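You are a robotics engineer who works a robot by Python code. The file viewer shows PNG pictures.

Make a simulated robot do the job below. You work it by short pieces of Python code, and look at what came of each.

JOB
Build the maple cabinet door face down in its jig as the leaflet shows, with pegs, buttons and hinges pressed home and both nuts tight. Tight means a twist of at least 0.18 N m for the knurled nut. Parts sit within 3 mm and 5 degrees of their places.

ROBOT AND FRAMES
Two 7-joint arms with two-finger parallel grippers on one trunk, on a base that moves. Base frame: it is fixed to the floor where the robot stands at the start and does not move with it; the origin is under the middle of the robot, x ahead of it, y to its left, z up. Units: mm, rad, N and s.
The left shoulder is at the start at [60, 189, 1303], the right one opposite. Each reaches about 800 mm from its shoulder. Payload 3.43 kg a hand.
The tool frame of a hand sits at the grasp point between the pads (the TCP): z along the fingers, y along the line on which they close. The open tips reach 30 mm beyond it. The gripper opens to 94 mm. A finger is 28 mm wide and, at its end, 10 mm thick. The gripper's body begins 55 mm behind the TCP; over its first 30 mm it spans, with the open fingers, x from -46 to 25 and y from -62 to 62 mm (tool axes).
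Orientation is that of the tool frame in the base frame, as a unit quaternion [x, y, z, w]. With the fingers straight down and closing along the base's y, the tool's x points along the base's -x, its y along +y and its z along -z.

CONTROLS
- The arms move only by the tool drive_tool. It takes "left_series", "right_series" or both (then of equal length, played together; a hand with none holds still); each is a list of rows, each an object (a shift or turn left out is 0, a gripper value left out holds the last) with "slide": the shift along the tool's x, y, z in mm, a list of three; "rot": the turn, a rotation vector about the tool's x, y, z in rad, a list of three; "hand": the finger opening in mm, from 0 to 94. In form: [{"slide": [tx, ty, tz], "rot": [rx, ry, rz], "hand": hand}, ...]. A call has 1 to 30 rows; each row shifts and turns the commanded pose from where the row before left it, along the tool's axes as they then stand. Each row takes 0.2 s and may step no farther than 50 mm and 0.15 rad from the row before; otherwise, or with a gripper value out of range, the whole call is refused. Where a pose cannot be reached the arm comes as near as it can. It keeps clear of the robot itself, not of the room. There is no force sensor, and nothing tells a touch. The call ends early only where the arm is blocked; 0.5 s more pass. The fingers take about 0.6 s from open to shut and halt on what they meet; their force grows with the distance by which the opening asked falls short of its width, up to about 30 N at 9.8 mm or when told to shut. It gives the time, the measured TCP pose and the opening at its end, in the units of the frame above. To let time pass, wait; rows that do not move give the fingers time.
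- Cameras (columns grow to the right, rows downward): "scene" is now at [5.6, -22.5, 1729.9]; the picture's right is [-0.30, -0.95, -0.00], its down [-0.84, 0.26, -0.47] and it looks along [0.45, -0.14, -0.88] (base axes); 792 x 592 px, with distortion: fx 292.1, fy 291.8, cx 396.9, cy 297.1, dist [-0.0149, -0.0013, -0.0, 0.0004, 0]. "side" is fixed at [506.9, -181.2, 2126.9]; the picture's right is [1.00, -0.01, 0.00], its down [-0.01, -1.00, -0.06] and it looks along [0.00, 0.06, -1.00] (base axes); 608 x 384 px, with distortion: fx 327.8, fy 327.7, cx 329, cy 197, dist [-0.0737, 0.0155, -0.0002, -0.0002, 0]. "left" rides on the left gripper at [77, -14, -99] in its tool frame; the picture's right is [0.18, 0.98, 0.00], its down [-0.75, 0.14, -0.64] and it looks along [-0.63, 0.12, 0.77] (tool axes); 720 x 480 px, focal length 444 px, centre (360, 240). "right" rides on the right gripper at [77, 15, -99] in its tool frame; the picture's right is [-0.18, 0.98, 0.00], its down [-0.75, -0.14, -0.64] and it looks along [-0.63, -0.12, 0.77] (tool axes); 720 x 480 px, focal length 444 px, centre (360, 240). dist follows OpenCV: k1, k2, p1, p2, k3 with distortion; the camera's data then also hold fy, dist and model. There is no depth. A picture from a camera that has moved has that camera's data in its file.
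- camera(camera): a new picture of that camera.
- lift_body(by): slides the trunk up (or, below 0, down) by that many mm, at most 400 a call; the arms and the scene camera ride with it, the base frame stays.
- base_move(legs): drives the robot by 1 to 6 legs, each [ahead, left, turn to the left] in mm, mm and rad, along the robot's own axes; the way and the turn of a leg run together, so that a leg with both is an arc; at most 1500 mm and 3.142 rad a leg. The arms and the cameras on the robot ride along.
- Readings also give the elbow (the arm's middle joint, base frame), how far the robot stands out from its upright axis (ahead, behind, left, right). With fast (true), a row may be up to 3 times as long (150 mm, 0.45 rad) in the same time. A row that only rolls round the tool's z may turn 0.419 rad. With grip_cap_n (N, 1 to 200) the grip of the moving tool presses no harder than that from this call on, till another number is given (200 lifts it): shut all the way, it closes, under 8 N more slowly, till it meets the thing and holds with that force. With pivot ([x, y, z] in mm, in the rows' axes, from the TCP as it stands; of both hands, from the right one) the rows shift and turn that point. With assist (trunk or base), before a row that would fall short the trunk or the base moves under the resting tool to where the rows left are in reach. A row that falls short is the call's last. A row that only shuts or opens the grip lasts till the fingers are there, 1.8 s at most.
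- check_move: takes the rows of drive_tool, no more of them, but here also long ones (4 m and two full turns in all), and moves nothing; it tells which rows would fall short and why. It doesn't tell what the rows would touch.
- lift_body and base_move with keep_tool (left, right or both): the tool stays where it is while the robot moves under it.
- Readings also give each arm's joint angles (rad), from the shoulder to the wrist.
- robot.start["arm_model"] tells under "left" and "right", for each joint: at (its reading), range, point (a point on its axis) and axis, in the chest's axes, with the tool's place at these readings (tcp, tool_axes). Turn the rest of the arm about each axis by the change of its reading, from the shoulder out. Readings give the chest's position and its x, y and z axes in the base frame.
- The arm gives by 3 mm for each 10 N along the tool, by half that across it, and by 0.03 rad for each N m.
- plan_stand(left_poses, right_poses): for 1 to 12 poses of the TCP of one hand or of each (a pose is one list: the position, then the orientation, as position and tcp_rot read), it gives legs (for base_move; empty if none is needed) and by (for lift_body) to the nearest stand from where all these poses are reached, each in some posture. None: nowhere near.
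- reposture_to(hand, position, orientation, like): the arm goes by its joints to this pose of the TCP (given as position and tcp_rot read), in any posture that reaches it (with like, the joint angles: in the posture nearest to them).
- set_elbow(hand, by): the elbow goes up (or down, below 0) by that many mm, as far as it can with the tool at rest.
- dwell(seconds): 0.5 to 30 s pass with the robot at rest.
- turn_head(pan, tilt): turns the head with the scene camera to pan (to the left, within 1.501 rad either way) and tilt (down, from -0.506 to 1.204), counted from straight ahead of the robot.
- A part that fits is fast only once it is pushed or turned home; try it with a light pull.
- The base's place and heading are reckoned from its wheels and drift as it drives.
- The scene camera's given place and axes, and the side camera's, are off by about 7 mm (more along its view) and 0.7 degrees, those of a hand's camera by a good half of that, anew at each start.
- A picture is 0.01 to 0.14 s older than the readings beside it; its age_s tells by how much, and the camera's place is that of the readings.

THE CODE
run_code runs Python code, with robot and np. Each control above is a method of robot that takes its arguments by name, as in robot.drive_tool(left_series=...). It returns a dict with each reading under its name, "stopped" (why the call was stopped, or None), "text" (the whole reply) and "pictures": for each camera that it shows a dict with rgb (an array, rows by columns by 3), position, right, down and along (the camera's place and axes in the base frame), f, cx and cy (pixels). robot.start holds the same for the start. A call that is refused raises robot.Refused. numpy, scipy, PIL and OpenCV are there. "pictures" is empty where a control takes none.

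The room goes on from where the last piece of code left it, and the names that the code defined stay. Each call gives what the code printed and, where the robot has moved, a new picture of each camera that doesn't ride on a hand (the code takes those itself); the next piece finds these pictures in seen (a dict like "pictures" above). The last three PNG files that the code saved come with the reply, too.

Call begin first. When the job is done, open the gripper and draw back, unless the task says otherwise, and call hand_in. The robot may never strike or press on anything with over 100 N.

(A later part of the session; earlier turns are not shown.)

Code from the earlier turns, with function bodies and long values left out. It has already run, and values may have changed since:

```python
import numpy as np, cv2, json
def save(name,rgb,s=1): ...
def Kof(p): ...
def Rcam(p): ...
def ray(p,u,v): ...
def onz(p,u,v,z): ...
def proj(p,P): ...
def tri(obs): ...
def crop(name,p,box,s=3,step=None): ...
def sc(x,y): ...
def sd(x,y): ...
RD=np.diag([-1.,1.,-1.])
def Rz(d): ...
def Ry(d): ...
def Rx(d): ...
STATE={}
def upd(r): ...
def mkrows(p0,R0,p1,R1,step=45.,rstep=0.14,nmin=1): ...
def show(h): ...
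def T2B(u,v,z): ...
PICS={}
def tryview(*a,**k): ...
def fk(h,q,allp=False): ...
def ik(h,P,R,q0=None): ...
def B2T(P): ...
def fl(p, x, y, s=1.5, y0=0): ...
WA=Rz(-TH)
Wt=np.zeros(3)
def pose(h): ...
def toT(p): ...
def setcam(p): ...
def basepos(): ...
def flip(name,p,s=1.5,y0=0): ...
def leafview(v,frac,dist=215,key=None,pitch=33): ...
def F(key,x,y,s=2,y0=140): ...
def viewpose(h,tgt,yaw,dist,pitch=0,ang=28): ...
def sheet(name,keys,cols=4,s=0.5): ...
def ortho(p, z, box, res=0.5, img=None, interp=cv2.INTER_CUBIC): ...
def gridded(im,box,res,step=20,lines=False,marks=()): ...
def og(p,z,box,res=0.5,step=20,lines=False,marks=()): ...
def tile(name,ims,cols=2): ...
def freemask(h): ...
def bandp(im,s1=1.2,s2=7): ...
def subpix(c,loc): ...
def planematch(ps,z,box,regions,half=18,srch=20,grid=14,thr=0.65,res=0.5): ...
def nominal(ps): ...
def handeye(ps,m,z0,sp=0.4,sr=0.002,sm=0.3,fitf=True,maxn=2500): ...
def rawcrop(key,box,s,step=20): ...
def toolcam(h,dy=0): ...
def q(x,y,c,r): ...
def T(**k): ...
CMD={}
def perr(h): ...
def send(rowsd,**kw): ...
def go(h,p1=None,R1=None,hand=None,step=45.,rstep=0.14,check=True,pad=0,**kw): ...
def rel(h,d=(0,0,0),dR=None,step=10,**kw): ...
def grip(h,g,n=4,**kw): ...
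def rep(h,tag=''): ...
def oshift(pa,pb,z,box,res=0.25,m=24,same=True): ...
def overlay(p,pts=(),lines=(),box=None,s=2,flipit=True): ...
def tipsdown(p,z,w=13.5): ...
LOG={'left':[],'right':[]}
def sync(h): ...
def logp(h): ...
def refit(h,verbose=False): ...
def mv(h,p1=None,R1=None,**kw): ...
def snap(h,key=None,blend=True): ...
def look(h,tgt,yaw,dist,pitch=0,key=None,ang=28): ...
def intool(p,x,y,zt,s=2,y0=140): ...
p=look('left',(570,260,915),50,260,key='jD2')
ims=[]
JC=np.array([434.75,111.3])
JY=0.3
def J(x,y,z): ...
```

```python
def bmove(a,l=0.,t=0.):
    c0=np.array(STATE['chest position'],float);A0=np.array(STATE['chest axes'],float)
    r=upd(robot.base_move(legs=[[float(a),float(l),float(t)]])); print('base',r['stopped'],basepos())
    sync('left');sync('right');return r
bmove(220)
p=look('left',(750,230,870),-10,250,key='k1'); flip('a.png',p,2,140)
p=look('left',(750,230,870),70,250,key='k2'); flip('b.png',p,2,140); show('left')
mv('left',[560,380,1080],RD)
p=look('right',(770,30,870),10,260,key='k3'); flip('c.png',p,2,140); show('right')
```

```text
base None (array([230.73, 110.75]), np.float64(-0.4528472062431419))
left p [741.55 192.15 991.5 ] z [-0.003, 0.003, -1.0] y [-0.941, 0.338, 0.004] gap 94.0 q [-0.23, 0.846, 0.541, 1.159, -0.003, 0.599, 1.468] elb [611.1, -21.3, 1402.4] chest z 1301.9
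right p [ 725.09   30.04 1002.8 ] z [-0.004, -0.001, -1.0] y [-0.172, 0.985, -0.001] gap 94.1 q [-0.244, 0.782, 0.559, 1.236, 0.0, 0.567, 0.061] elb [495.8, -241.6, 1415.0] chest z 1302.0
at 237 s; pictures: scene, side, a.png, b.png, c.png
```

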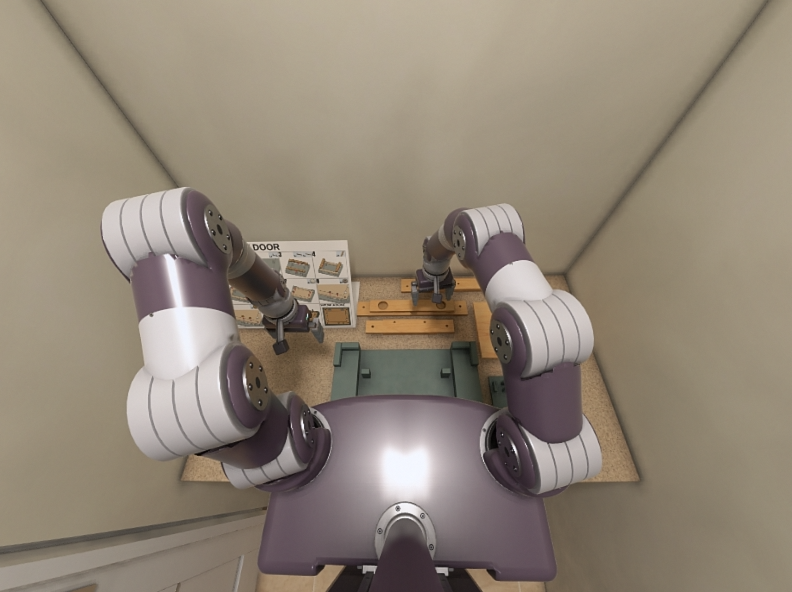

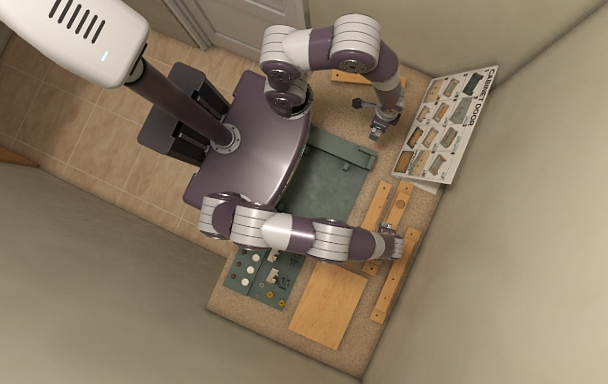

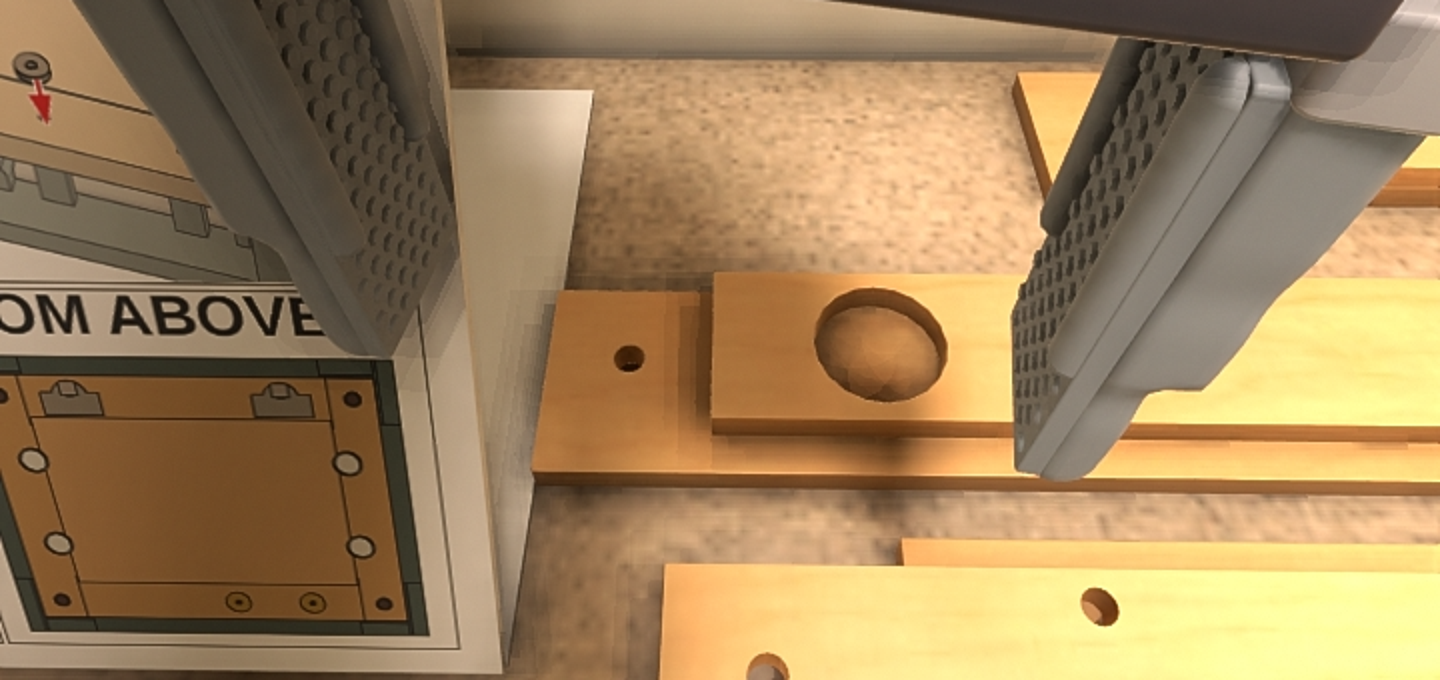

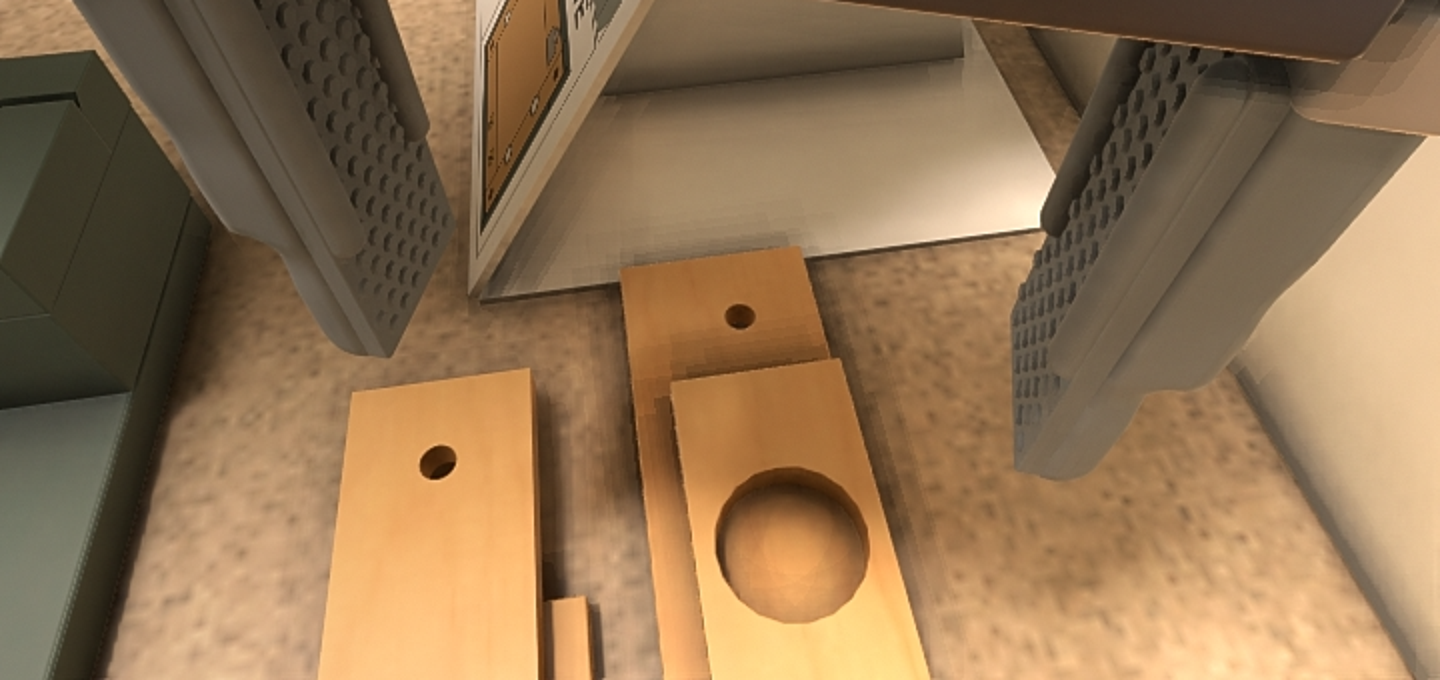

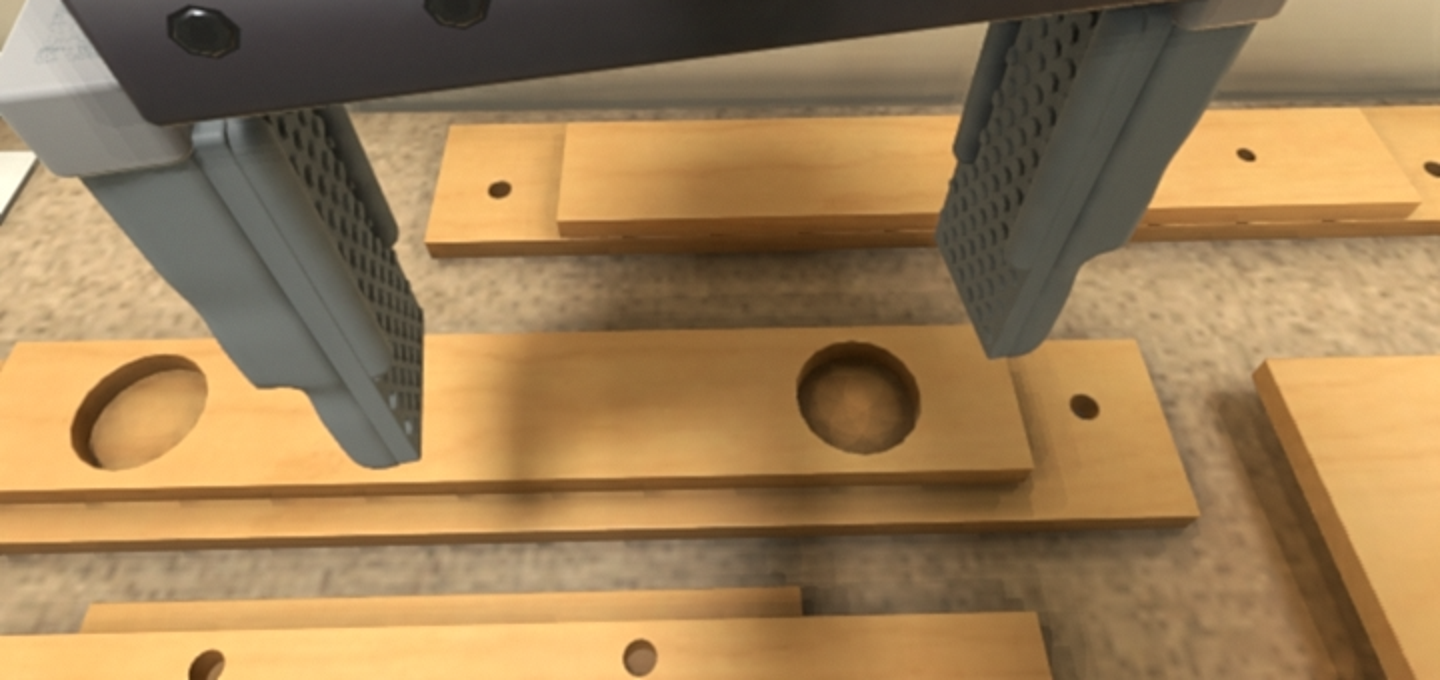

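```python
T(hs_LLfar=[F('k1',556,291),F('k2',801,247)],hs_LLnear=[F('k1',532,471),F('k2',621,268)],hs_holeL=[F('k1',629,358),F('k2',740,316)],
  hs_ULfar=[F('k1',714,272),F('k2',840,359)],hs_ULnear=[F('k1',712,419),F('k2',670,382)],
  leaf_bot=[F('k1',502,673),F('k2',468,294)],rail_far=[F('k1',665,565),F('k2',529,369)],rail_ledge=[F('k1',902,539),F('k2',585,597)],
  pan=[F('k3',1265,360),F('fR1',908,406)])
for n,o,z in [('UR near',F('k3',1031,468),877),('LR near',F('k3',1198,516),867),('LR far',F('k3',1135,340),867),('holeR',F('k3',1084,406),867),
   ('wall',F('k1',800,60),857),('wall2',F('k2',1410,670),857),('wall3',F('k2',1235,365),857),('wall4',F('k3',440,110),857),('leafbase',F('k1',593,91),860),
   ('fs hole',F('k3',499,189),867),('fs Lnear',F('k3',426,243),867),('fs Lfar',F('k3',451,126),867),('fs ULnear',F('k3',558,221),877),('fs URnear',F('k3',1421,202),877),('pan',F('k3',1265,360),910)]:
    print(n,onz(*o,z))
# leaflet side edge: intersect with its plane
for xy in[(480,470),(455,180),(441,0)]:
    o,d=ray(*F('k1',*xy)); n=np.array([245,0,-157.]);t=(n@(np.array([683,0,860])-o))/(n@d); print('leaf edge',o+t*d)
```

```text
hs_LLfar [782.5  277.74 863.04] [0.36, 0.36]
hs_LLnear [726.73 276.32 865.08] [0.14, 0.14]
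hs_holeL [759.2  254.17 865.41] [0.12, 0.12]
hs_ULfar [781.92 231.01 874.8 ] [0.19, 0.19]
hs_ULnear [736.55 230.74 875.29] [0.0, 0.0]
leaf_bot [681.09 276.52 861.66] [0.08, 0.08]
rail_far [700.68 240.47 875.06] [0.21, 0.21]
rail_ledge [710.91 184.37 865.07] [0.16, 0.16]
pan [ 757.21 -116.79  901.07] [0.92, 0.92]
UR near [738.3  -57.39 877.  ]
LR near [ 728.07 -102.98  867.  ]
LR far [ 782.55 -103.53  867.  ]
holeR [760.83 -81.4  867.  ]
wall [894.24 200.57 857.  ]
wall2 [895.18 141.94 857.  ]
wall3 [897.17 221.39 857.  ]
wall4 [897.81 132.78 857.  ]
leafbase [872.56 276.99 860.  ]
fs hole [847.75 100.95 867.  ]
fs Lnear [824.49 122.16 867.  ]
fs Lfar [879.04 123.02 867.  ]
fs ULnear [825.08  76.82 877.  ]
fs URnear [ 827.4  -210.98  877.  ]
pan [ 751.28 -110.23  910.  ]
leaf edge [710.57 278.57 903.02]
leaf edge [744.59 278.81 956.12]
leaf edge [762.49 278.67 984.04]
at 237 s; pictures: none, as the robot has not moved
```

```python
def drift(ref,p,z,box,m=28):
    r=oshift(PICS[ref],p,z,box,res=0.3,m=m,same=False); return (-r[0],round(r[1],2)) if r else None
mv('right',[650,-30,1040],RD)
p=look('right',(570,-30,915),10,260,key='jB3'); print('B',drift('jB1',p,929.5,(520,615,-112,-15)),drift('jB1',p,910,(480,600,-100,10)))
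p=look('right',(570,-30,915),-50,260,key='jB4'); print('B',drift('jB2',p,929.5,(520,615,-112,-15)))
mv('right',[650,-30,1040],RD)
p=look('left',(570,260,915),-10,260,key='jD3'); print('D',drift('jD1',p,929.5,(520,615,235,335)),drift('jD1',p,857,(520,660,330,420)))
p=look('left',(570,260,915),50,260,key='jD4'); print('D',drift('jD2',p,929.5,(520,615,235,335)))
mv('left',[540,430,1080],RD)
tile('a.png',[og(k,929.5,b,0.4,20) for k,b in [('jB3',(500,640,-110,30)),('jB4',(500,640,-110,30)),('jD3',(500,640,190,330)),('jD4',(500,640,190,330))]],4)
```

```text
B (array([-0.84, -0.85], dtype=float32), 0.93) (array([ 0.89, -0.74], dtype=float32), 0.95)
B (array([-1.17, -1.82], dtype=float32), 0.79)
D (array([ 0.14, -2.17], dtype=float32), 0.95) (array([1.23, 1.49], dtype=float32), 0.48)
D (array([-1.3, -3.5], dtype=float32), 0.77)
at 249 s; pictures: scene, side, a.png
```

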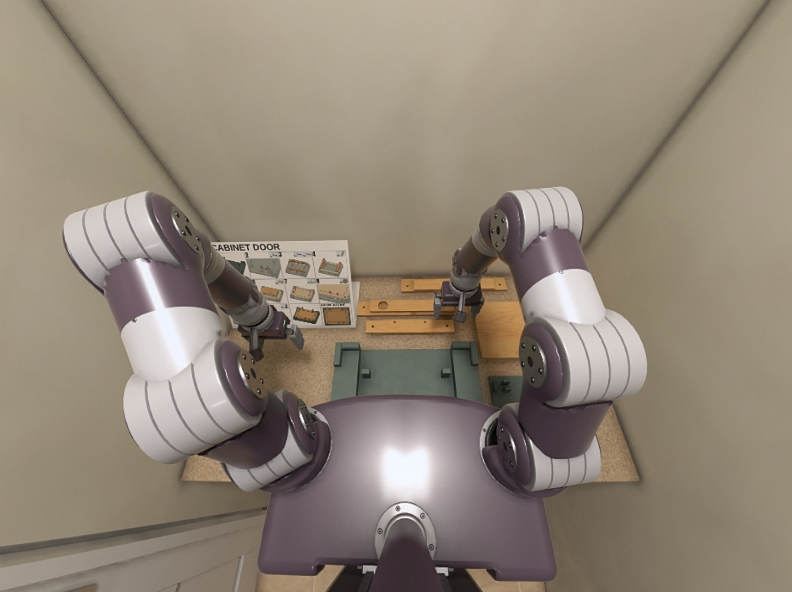

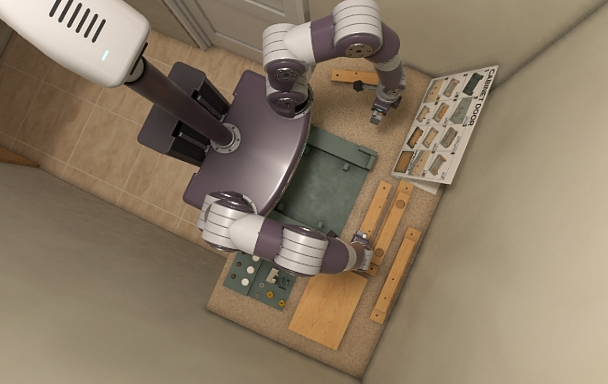

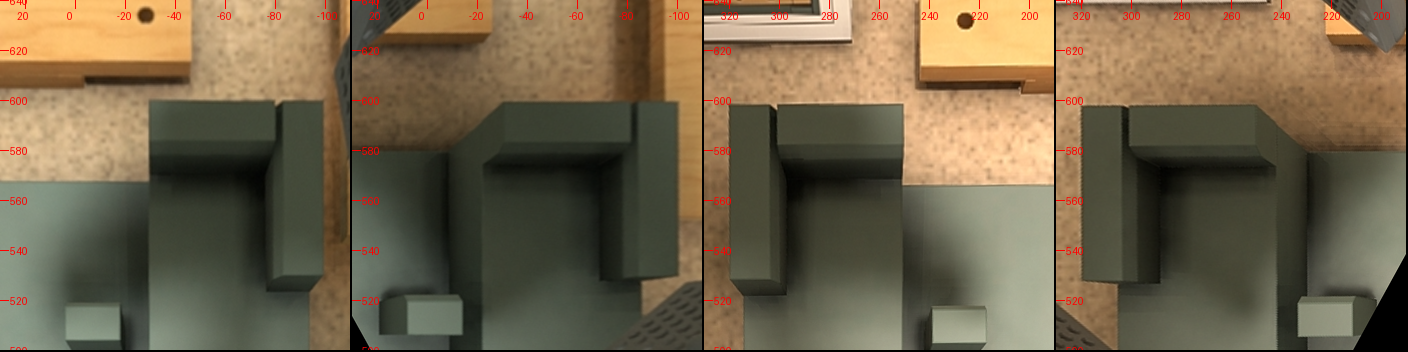

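```python
def shiftworld(d,yaw=0,c=(435,111)):
    global Wt,WA
    G=Rz(yaw);c=np.r_[c,0];d=np.r_[d[:2],0];f=lambda p:G@(p-c)+c+d
    WA=G@WA;Wt=f(Wt)
    for h in CMD:
        CMD[h]=(f(CMD[h][0]),G@CMD[h][1]);LOG[h]=[(f(a),G@b,f(e),G@g) for a,b,e,g in LOG[h]]
shiftworld([0.6,2.0])
mv('right',[760,88.8,1000],Rz(-89.9)@RD,hand=58); rep('right'); show('right')
mv('right',[760,88.8,925],step=20,pad=1); rep('right'); p=snap('right','hs1')
save('a.png',overlay(p,lines=tipsdown(p,876),box=(0,0,720,340)))
save('b.png',og(p,876,(700,820,-80,160),0.25,10,marks=[p['tp'][:2]]))
```

```text
right cmd [760.37  88.78 999.56] err [ 1.36  0.35 -0.86] mrad [-4.7  1.  -0.5] gap 58.0 chest 1302.4
right p [761.73  89.12 998.7 ] z [-0.002, -0.006, -1.0] y [1.0, 0.001, -0.002] gap 58.0 q [-0.342, 0.967, 0.433, 1.016, -0.005, 0.728, 1.906] elb [520.7, -217.9, 1385.8] chest z 1302.4
 right cmd [760.22  88.96 925.17] err [0.76 0.59 0.43] mrad [-2.2 -2.   1.9] gap 58.0 chest 1302.5
at 254 s; pictures: scene, side, a.png, b.png
```

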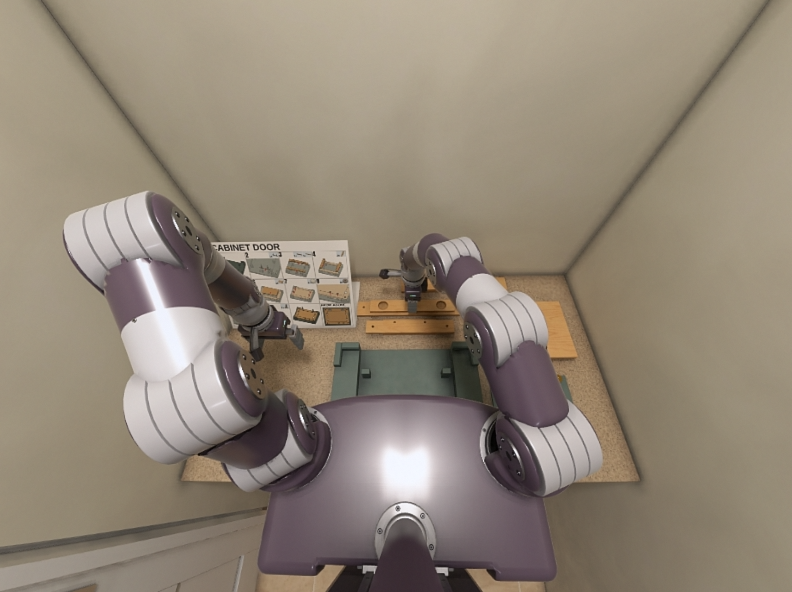

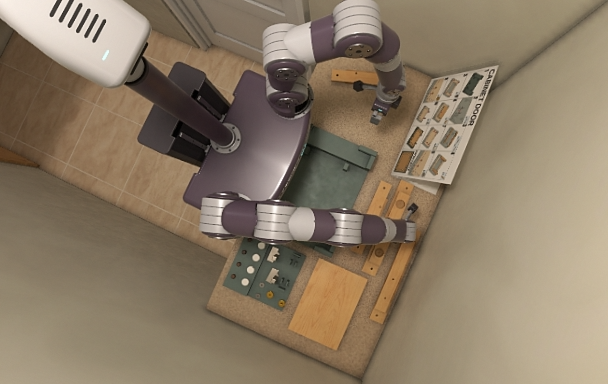

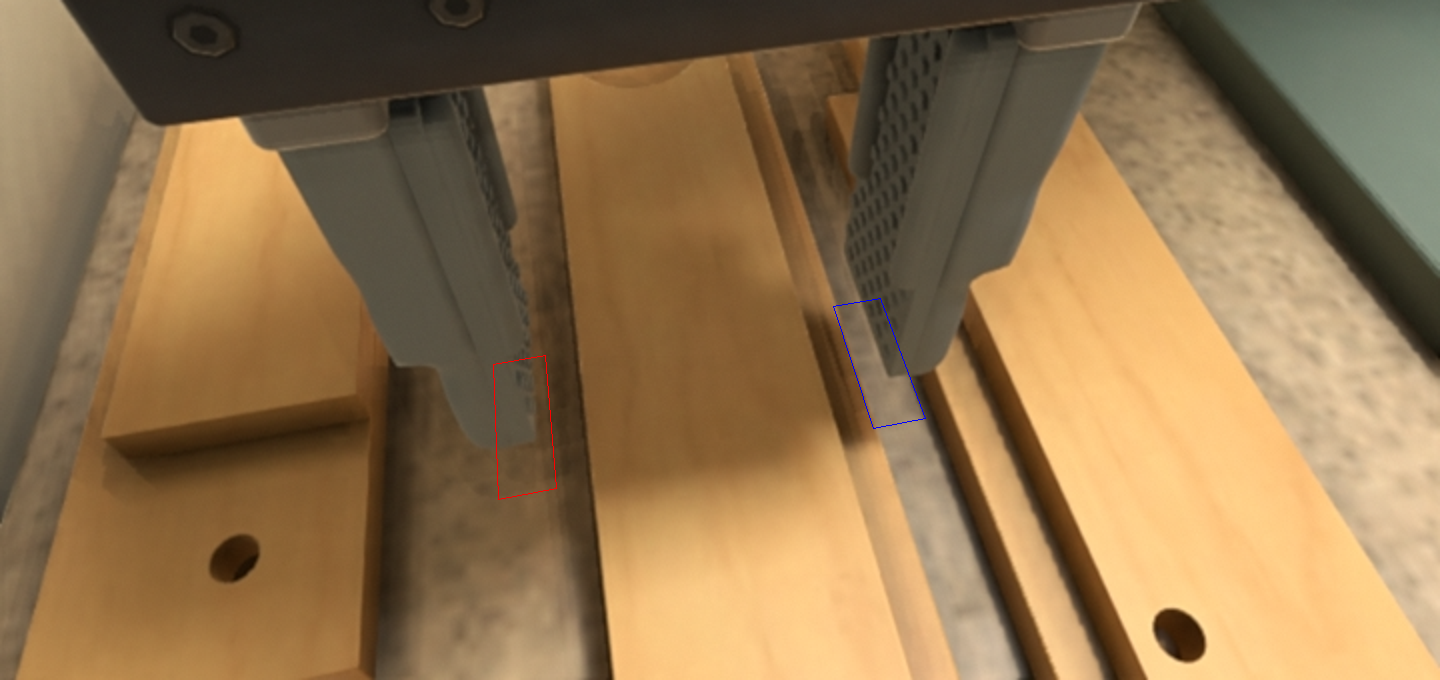

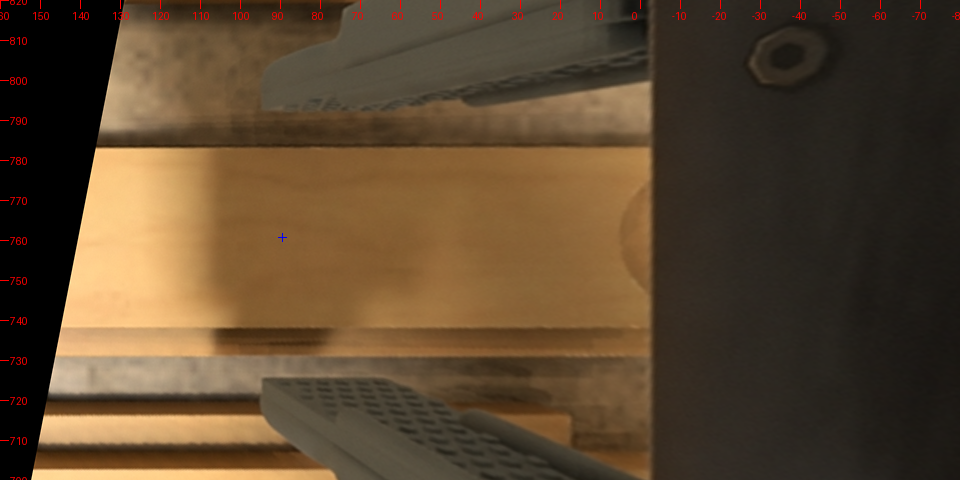

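```python
rel('right',(0,0,-27.5),step=9); rep('right')
send({'right':[{'hand':g} for g in (52,47,43,38,30,0)]+[{},{}]}); rep('right')
p=snap('right','hs2'); flip('a.png',p,2,140)
rel('right',(0,-1,3),step=2); rel('right',(0,-5,2),step=3); rep('right')
rel('right',(0,0,20),step=5); rep('right')
p=snap('right','hs3'); flip('b.png',p,2,140)
```

```text
right cmd [760.22  88.96 897.67] err [0.65 1.09 1.93] mrad [-1.7  2.4  1.9] gap 58.3 chest 1302.0
 right cmd [760.22  88.96 897.67] err [0.97 1.35 1.83] mrad [1.6 0.3 1.9] gap 44.5 chest 1301.9
 right cmd [760.22  82.96 902.67] err [ 0.64 -0.07 -1.17] mrad [1.6 0.3 1.9] gap 44.5 chest 1301.8
 right cmd [760.22  82.96 922.67] err [-0.51 -0.93 -0.07] mrad [1.6 0.3 1.9] gap 44.5 chest 1301.8
at 260 s; pictures: scene, side, a.png, b.png
```

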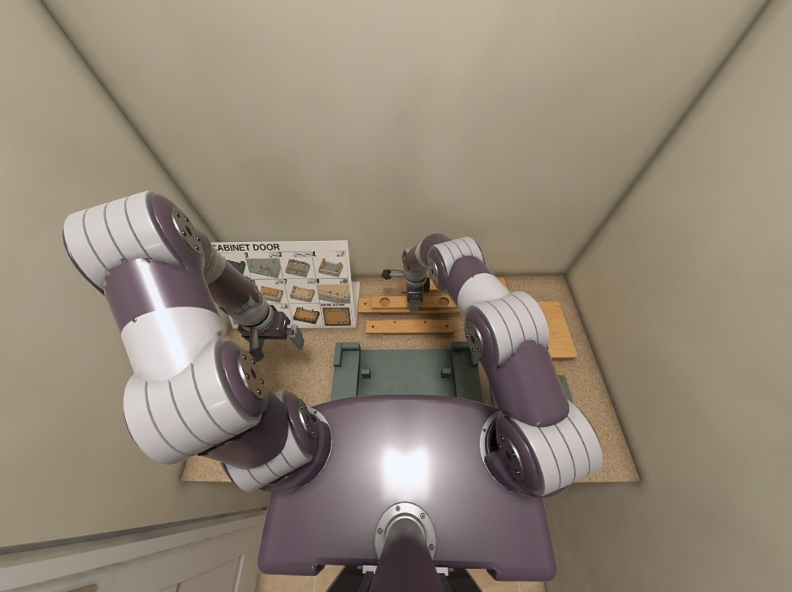

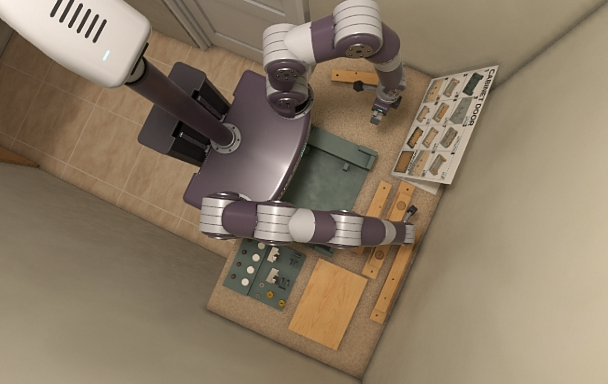

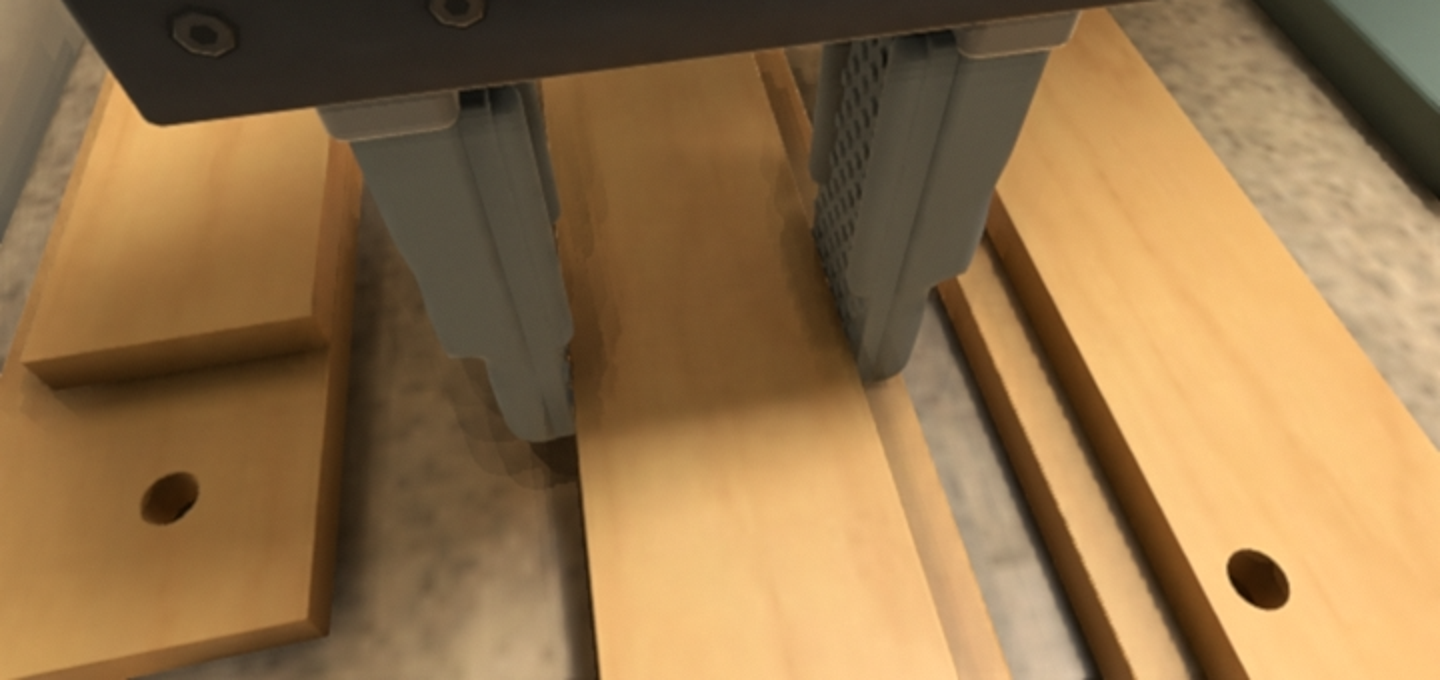

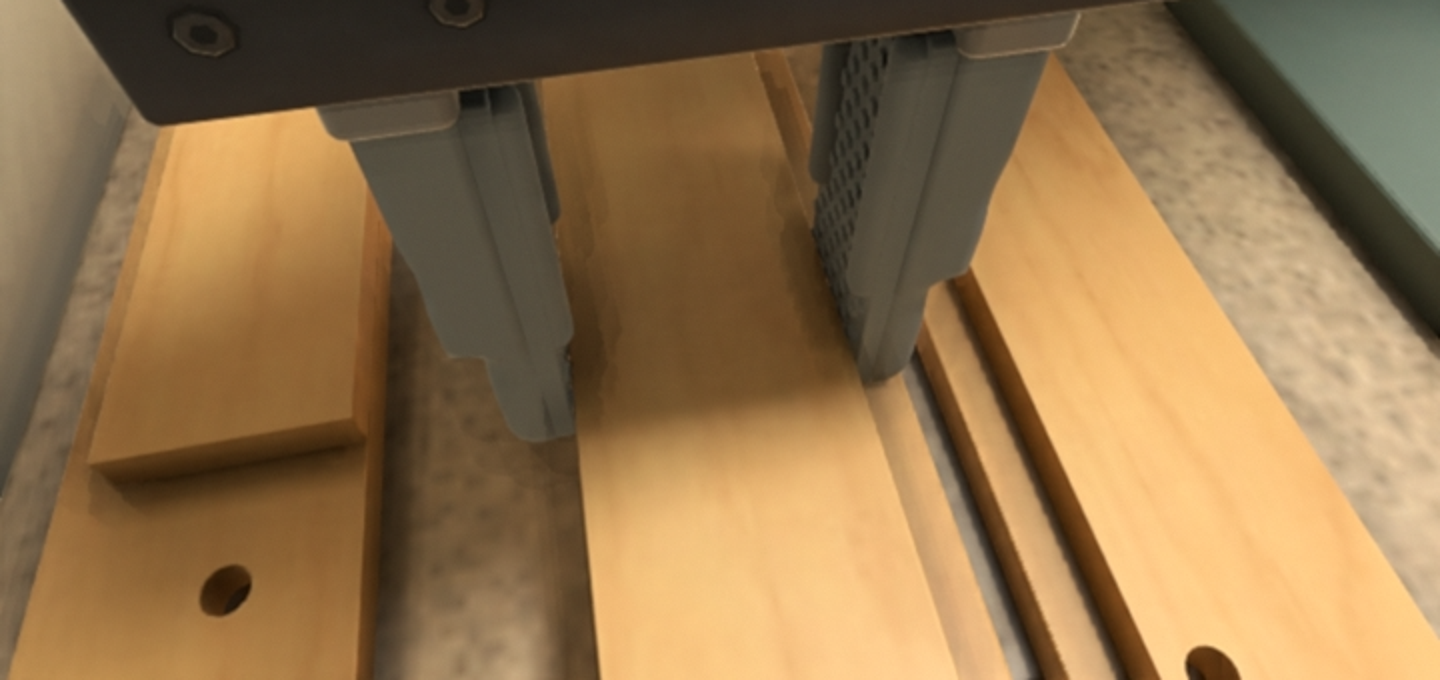

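```python
rel('right',(0,0,35),step=8); rel('right',(0,-10,35),step=12)
RS=Rz(-90+JY)@RD
mv('right',[560,75,992],RS,step=30); tgt=J(122.5,0,0)
mv('right',[tgt[0],tgt[1]+0.8,992],RS,step=30)
mv('right',[tgt[0],tgt[1]+0.8,976],RS,step=8,pad=1); rep('right'); show('right')
p=look('left',(560,290,930),-60,210,key='e1'); show('left'); flip('a.png',p,2,140)
p=look('left',(560,300,930),-10,210,key='e2'); show('left'); flip('b.png',p,2,140)
p=snap('right','e3'); flip('c.png',p,2,140)
```

```text
right cmd [557.18 112.76 975.96] err [-0.5   0.04 -0.26] mrad [ 0.   0.  -1.5] gap 44.5 chest 1301.3
right p [556.68 112.8  975.7 ] z [0.0, 0.0, -1.0] y [1.0, 0.004, 0.0] gap 44.5 q [-0.616, 0.524, 0.822, 1.609, -0.002, 0.185, 2.175] elb [467.2, -145.9, 1440.1] chest z 1301.3
left p [ 548.43  307.58 1016.1 ] z [0.004, -0.001, -1.0] y [0.867, 0.498, 0.003] gap 94.0 q [0.016, 0.23, 0.897, 1.92, -0.014, 0.089, -1.044] elb [569.2, 75.5, 1487.4] chest z 1296.3
left p [ 541.24  299.76 1017.4 ] z [-0.002, -0.002, -1.0] y [0.173, 0.985, -0.003] gap 94.0 q [-0.007, 0.232, 0.881, 1.957, 0.021, 0.072, -0.176] elb [565.0, 69.2, 1490.3] chest z 1296.3
at 271 s; pictures: scene, side, a.png, b.png, c.png
```

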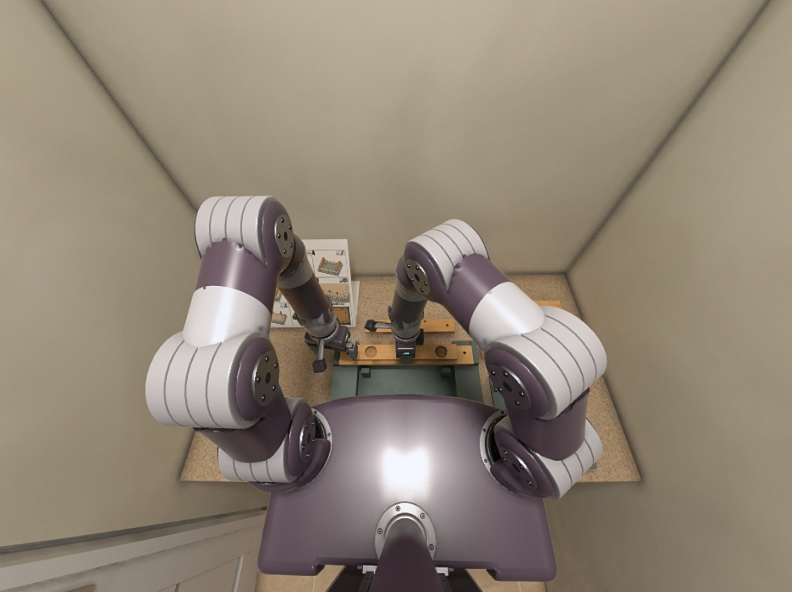

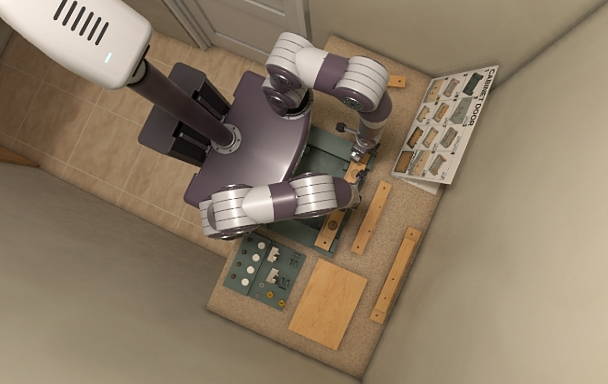

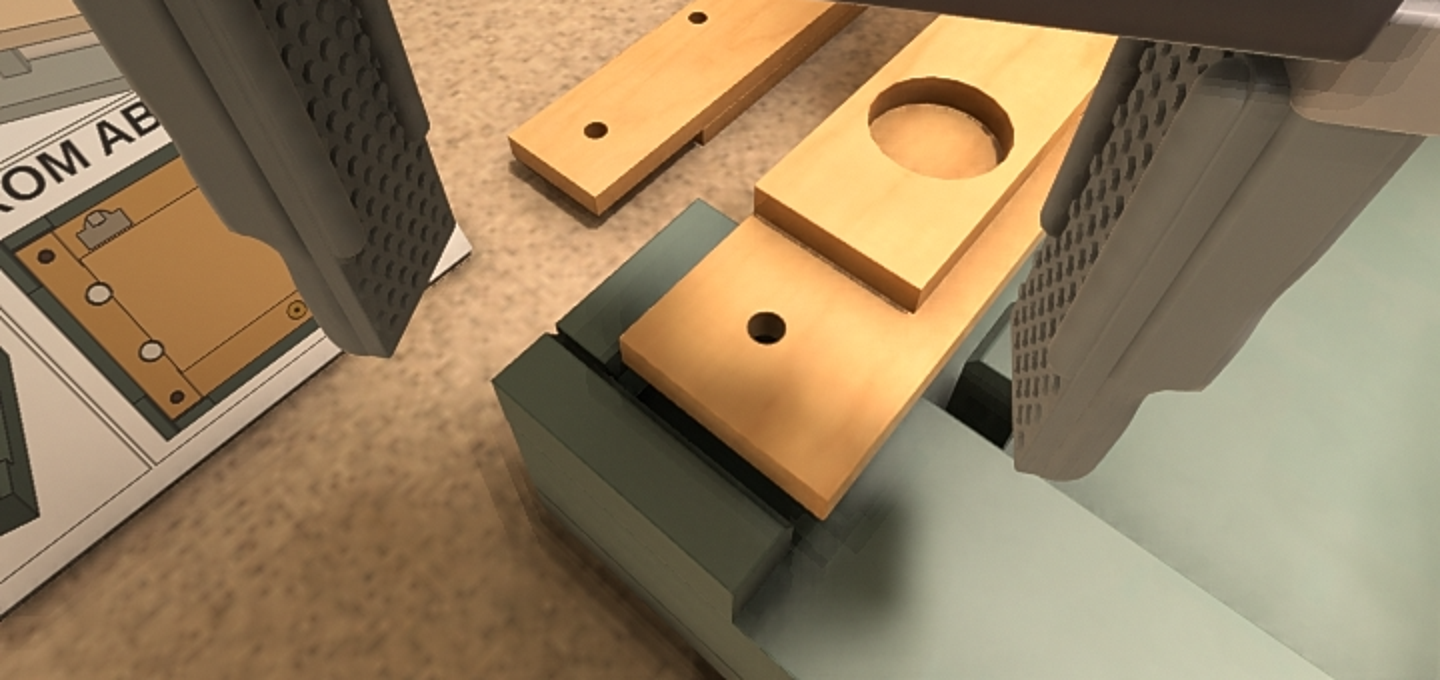

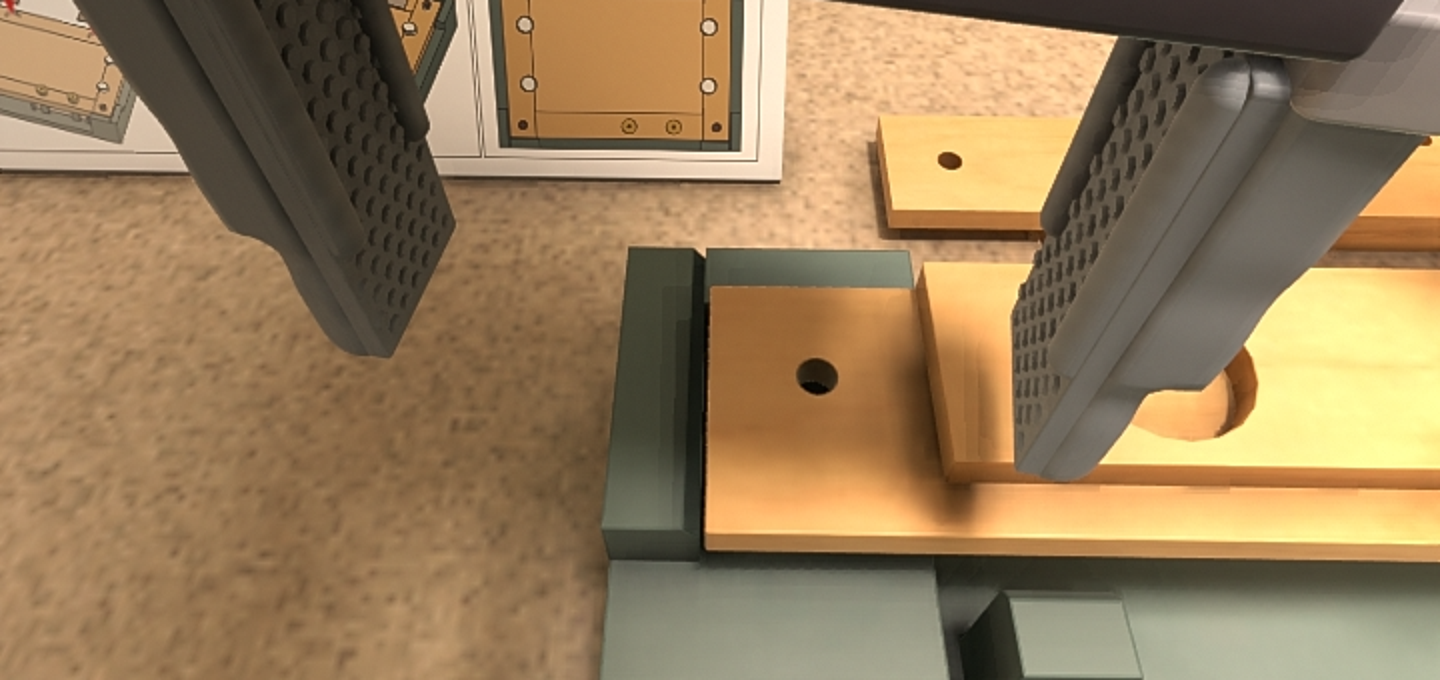

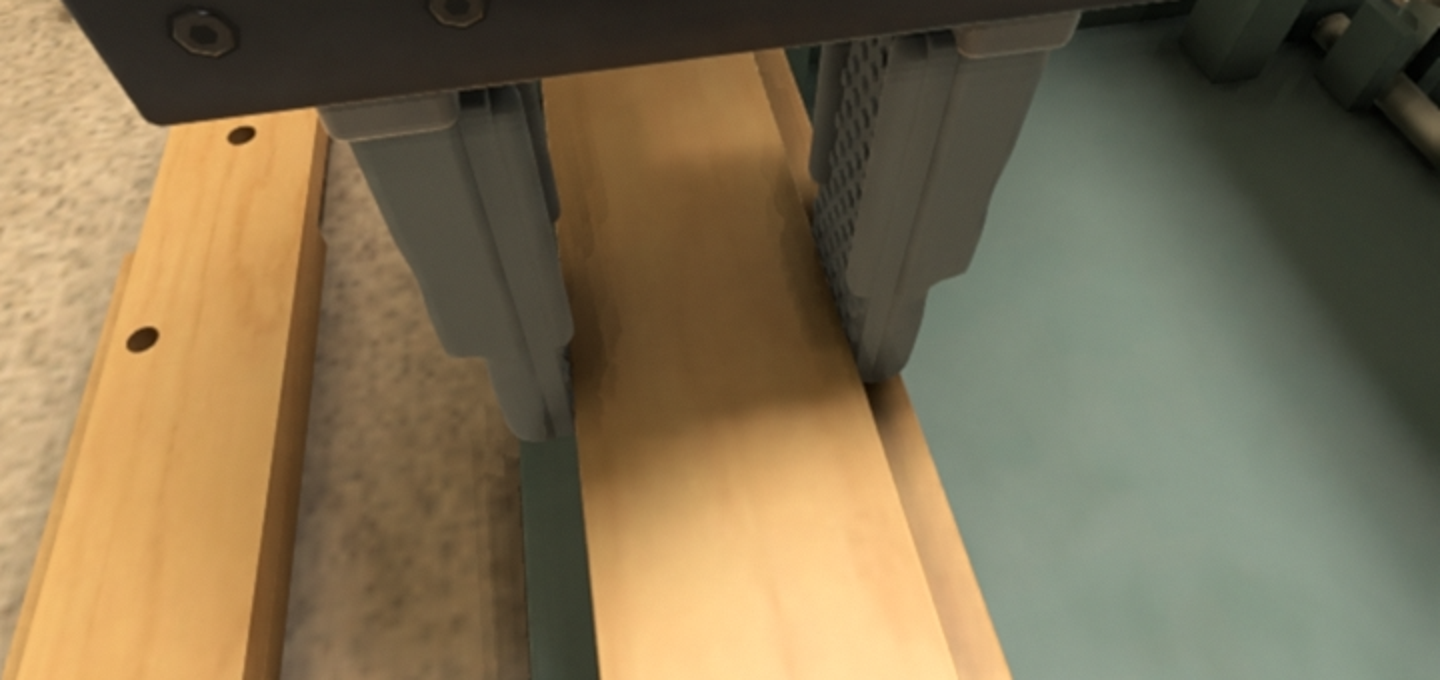

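```python
T(jig=[F('e1',492,383),F('e2',628,248)],jig2=[F('e1',698,199),F('e2',910,252)],jig3=[F('e1',733,594),F('e2',602,527)],far=[F('e1',621,340),F('e2',710,287)],near=[F('e1',829,504),F('e2',705,533)],hole=[F('e1',766,328),F('e2',817,376)],up=[F('e1',921,291),F('e2',955,460)])
print(J(164.5,209.8,929.5),J(145,190,0),J(90,190,0))
```

```text
jig [600.05 321.84 927.11] [0.33, 0.33]
jig2 [601.88 250.11 925.39] [0.08, 0.08]
jig3 [529.71 321.17 927.83] [0.18, 0.18]
far [578.7  300.58 941.75] [0.21, 0.21]
near [524.02 300.26 941.53] [0.21, 0.21]
hole [557.31 277.67 941.05] [0.11, 0.11]
up [534.76 254.51 951.27] [0.2, 0.2]
[598.15 321.96 929.5 ] [578.75 302.06   0.  ] [523.75 301.77   0.  ]
at 271 s; pictures: none, as the robot has not moved
```

```python
rel('right',(1.0,1.3,0)); 
for dz in(-6,-6,-6,-4,-3,-2):
    rel('right',(0,0,dz),step=3); rep('right')
p=snap('left','e4'); flip('a.png',p,2,140)
p=snap('right','e5'); flip('b.png',p,2,140)
```

```text
right cmd [558.18 114.06 969.96] err [ 1.3   1.02 -0.16] mrad [ 0.   0.  -1.5] gap 44.5 chest 1296.3
 right cmd [558.18 114.06 963.96] err [0.22 0.75 0.44] mrad [-0.6  2.8 -1.5] gap 44.5 chest 1296.3
 right cmd [558.18 114.06 957.96] err [ 0.54 -0.43  0.34] mrad [-0.6  2.8 -1.5] gap 44.5 chest 1296.3
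 right cmd [558.18 114.06 953.96] err [-1.28 -0.05  0.24] mrad [ 0.   0.  -1.5] gap 44.5 chest 1296.3
 right cmd [558.18 114.06 950.96] err [-1.23  0.08  2.94] mrad [-1.7  1.1 -1.5] gap 44.5 chest 1296.5
 right cmd [558.18 114.06 948.96] err [-1.28 -0.05  4.94] mrad [0.  0.  0.2] gap 44.5 chest 1296.9
at 275 s; pictures: scene, side, a.png, b.png
```

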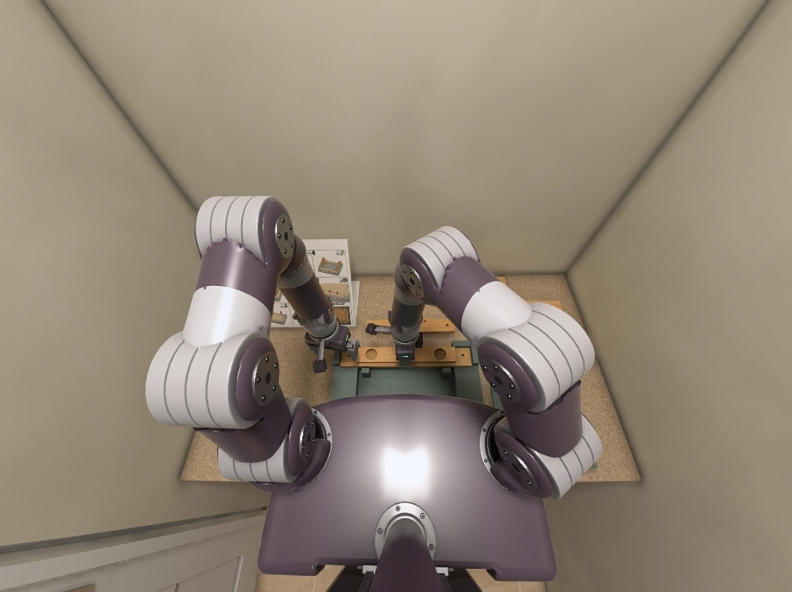

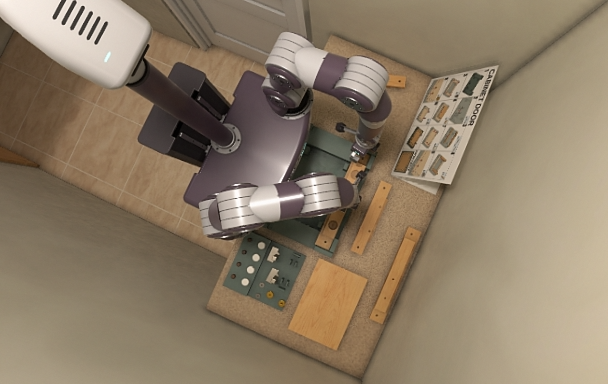

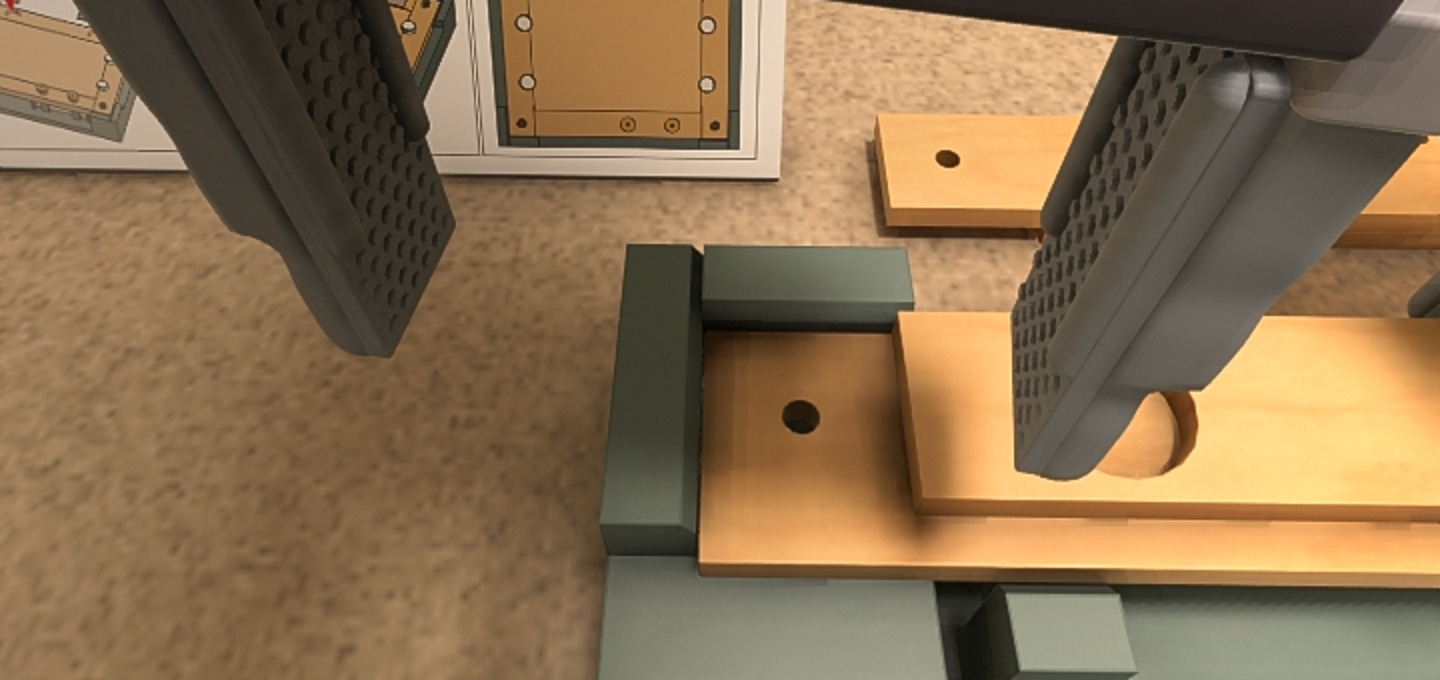

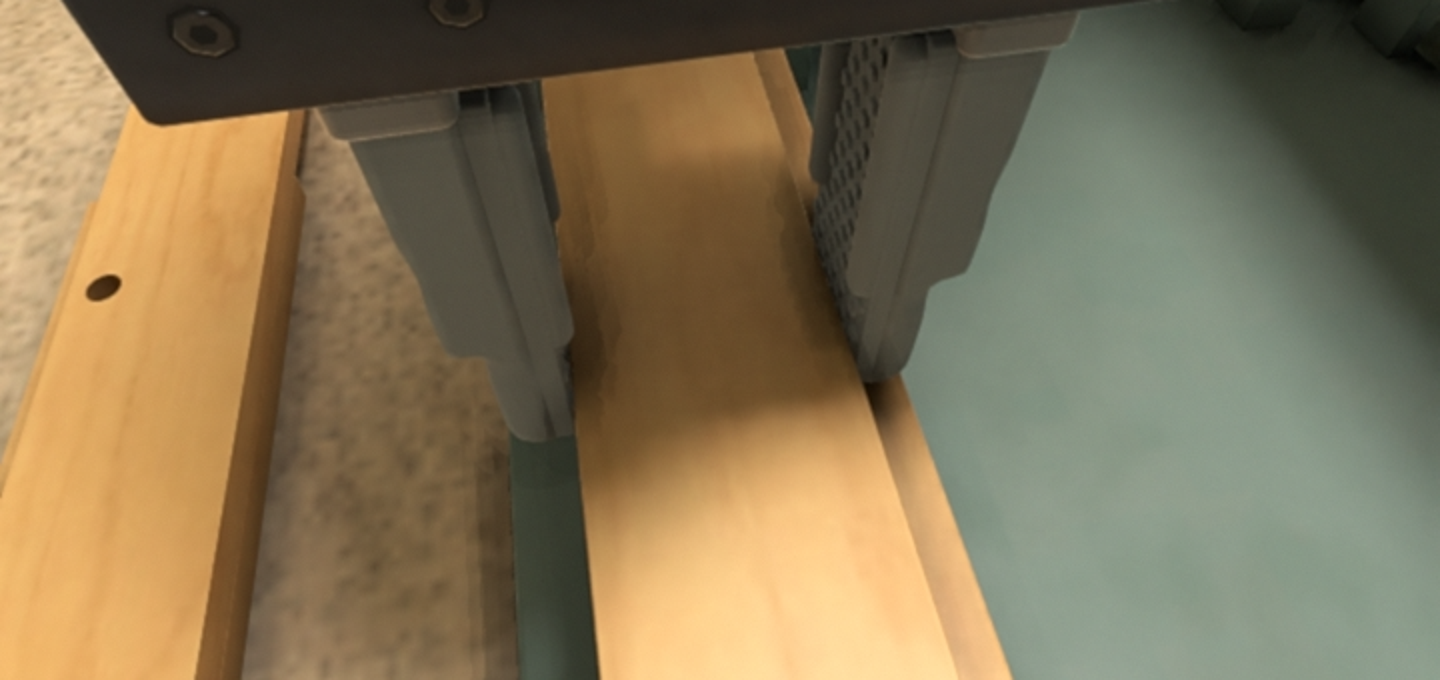

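```python
rel('right',(0,0,4.5)); 
send({'right':[{'hand':g} for g in (40,44,48,54,60)]+[{}]}); rep('right')
rel('right',(0,0,70),step=20); grip('right',94)
mv('left',[540,430,1080],RD)
p=look('right',(560,-40,925),-30,230,key='e6'); flip('a.png',p,2,140)
mv('right',[700,-60,1020],RD)
p=look('right',(850,-60,870),10,250,key='k4'); flip('b.png',p,2,140); show('right')
p=look('right',(790,-60,870),-70,250,key='k5'); flip('c.png',p,2,0); show('right')
```

```text
right cmd [558.18 114.06 953.46] err [-1.41  0.22  0.44] mrad [0.  0.  0.2] gap 59.9 chest 1296.2
right p [810.5  -60.71 992.6 ] z [0.004, 0.001, -1.0] y [-0.167, 0.986, 0.001] gap 93.8 q [-0.031, 1.087, 0.353, 0.906, 0.002, 0.791, -0.148] elb [509.4, -309.2, 1362.8] chest z 1301.7
right p [781.93 -21.56 990.4 ] z [0.001, 0.002, -1.0] y [0.94, 0.341, 0.001] gap 93.8 q [-0.112, 0.979, 0.431, 1.031, 0.002, 0.7, 1.323] elb [508.4, -283.4, 1381.1] chest z 1302.0
at 290 s; pictures: scene, side, a.png, b.png, c.png
```

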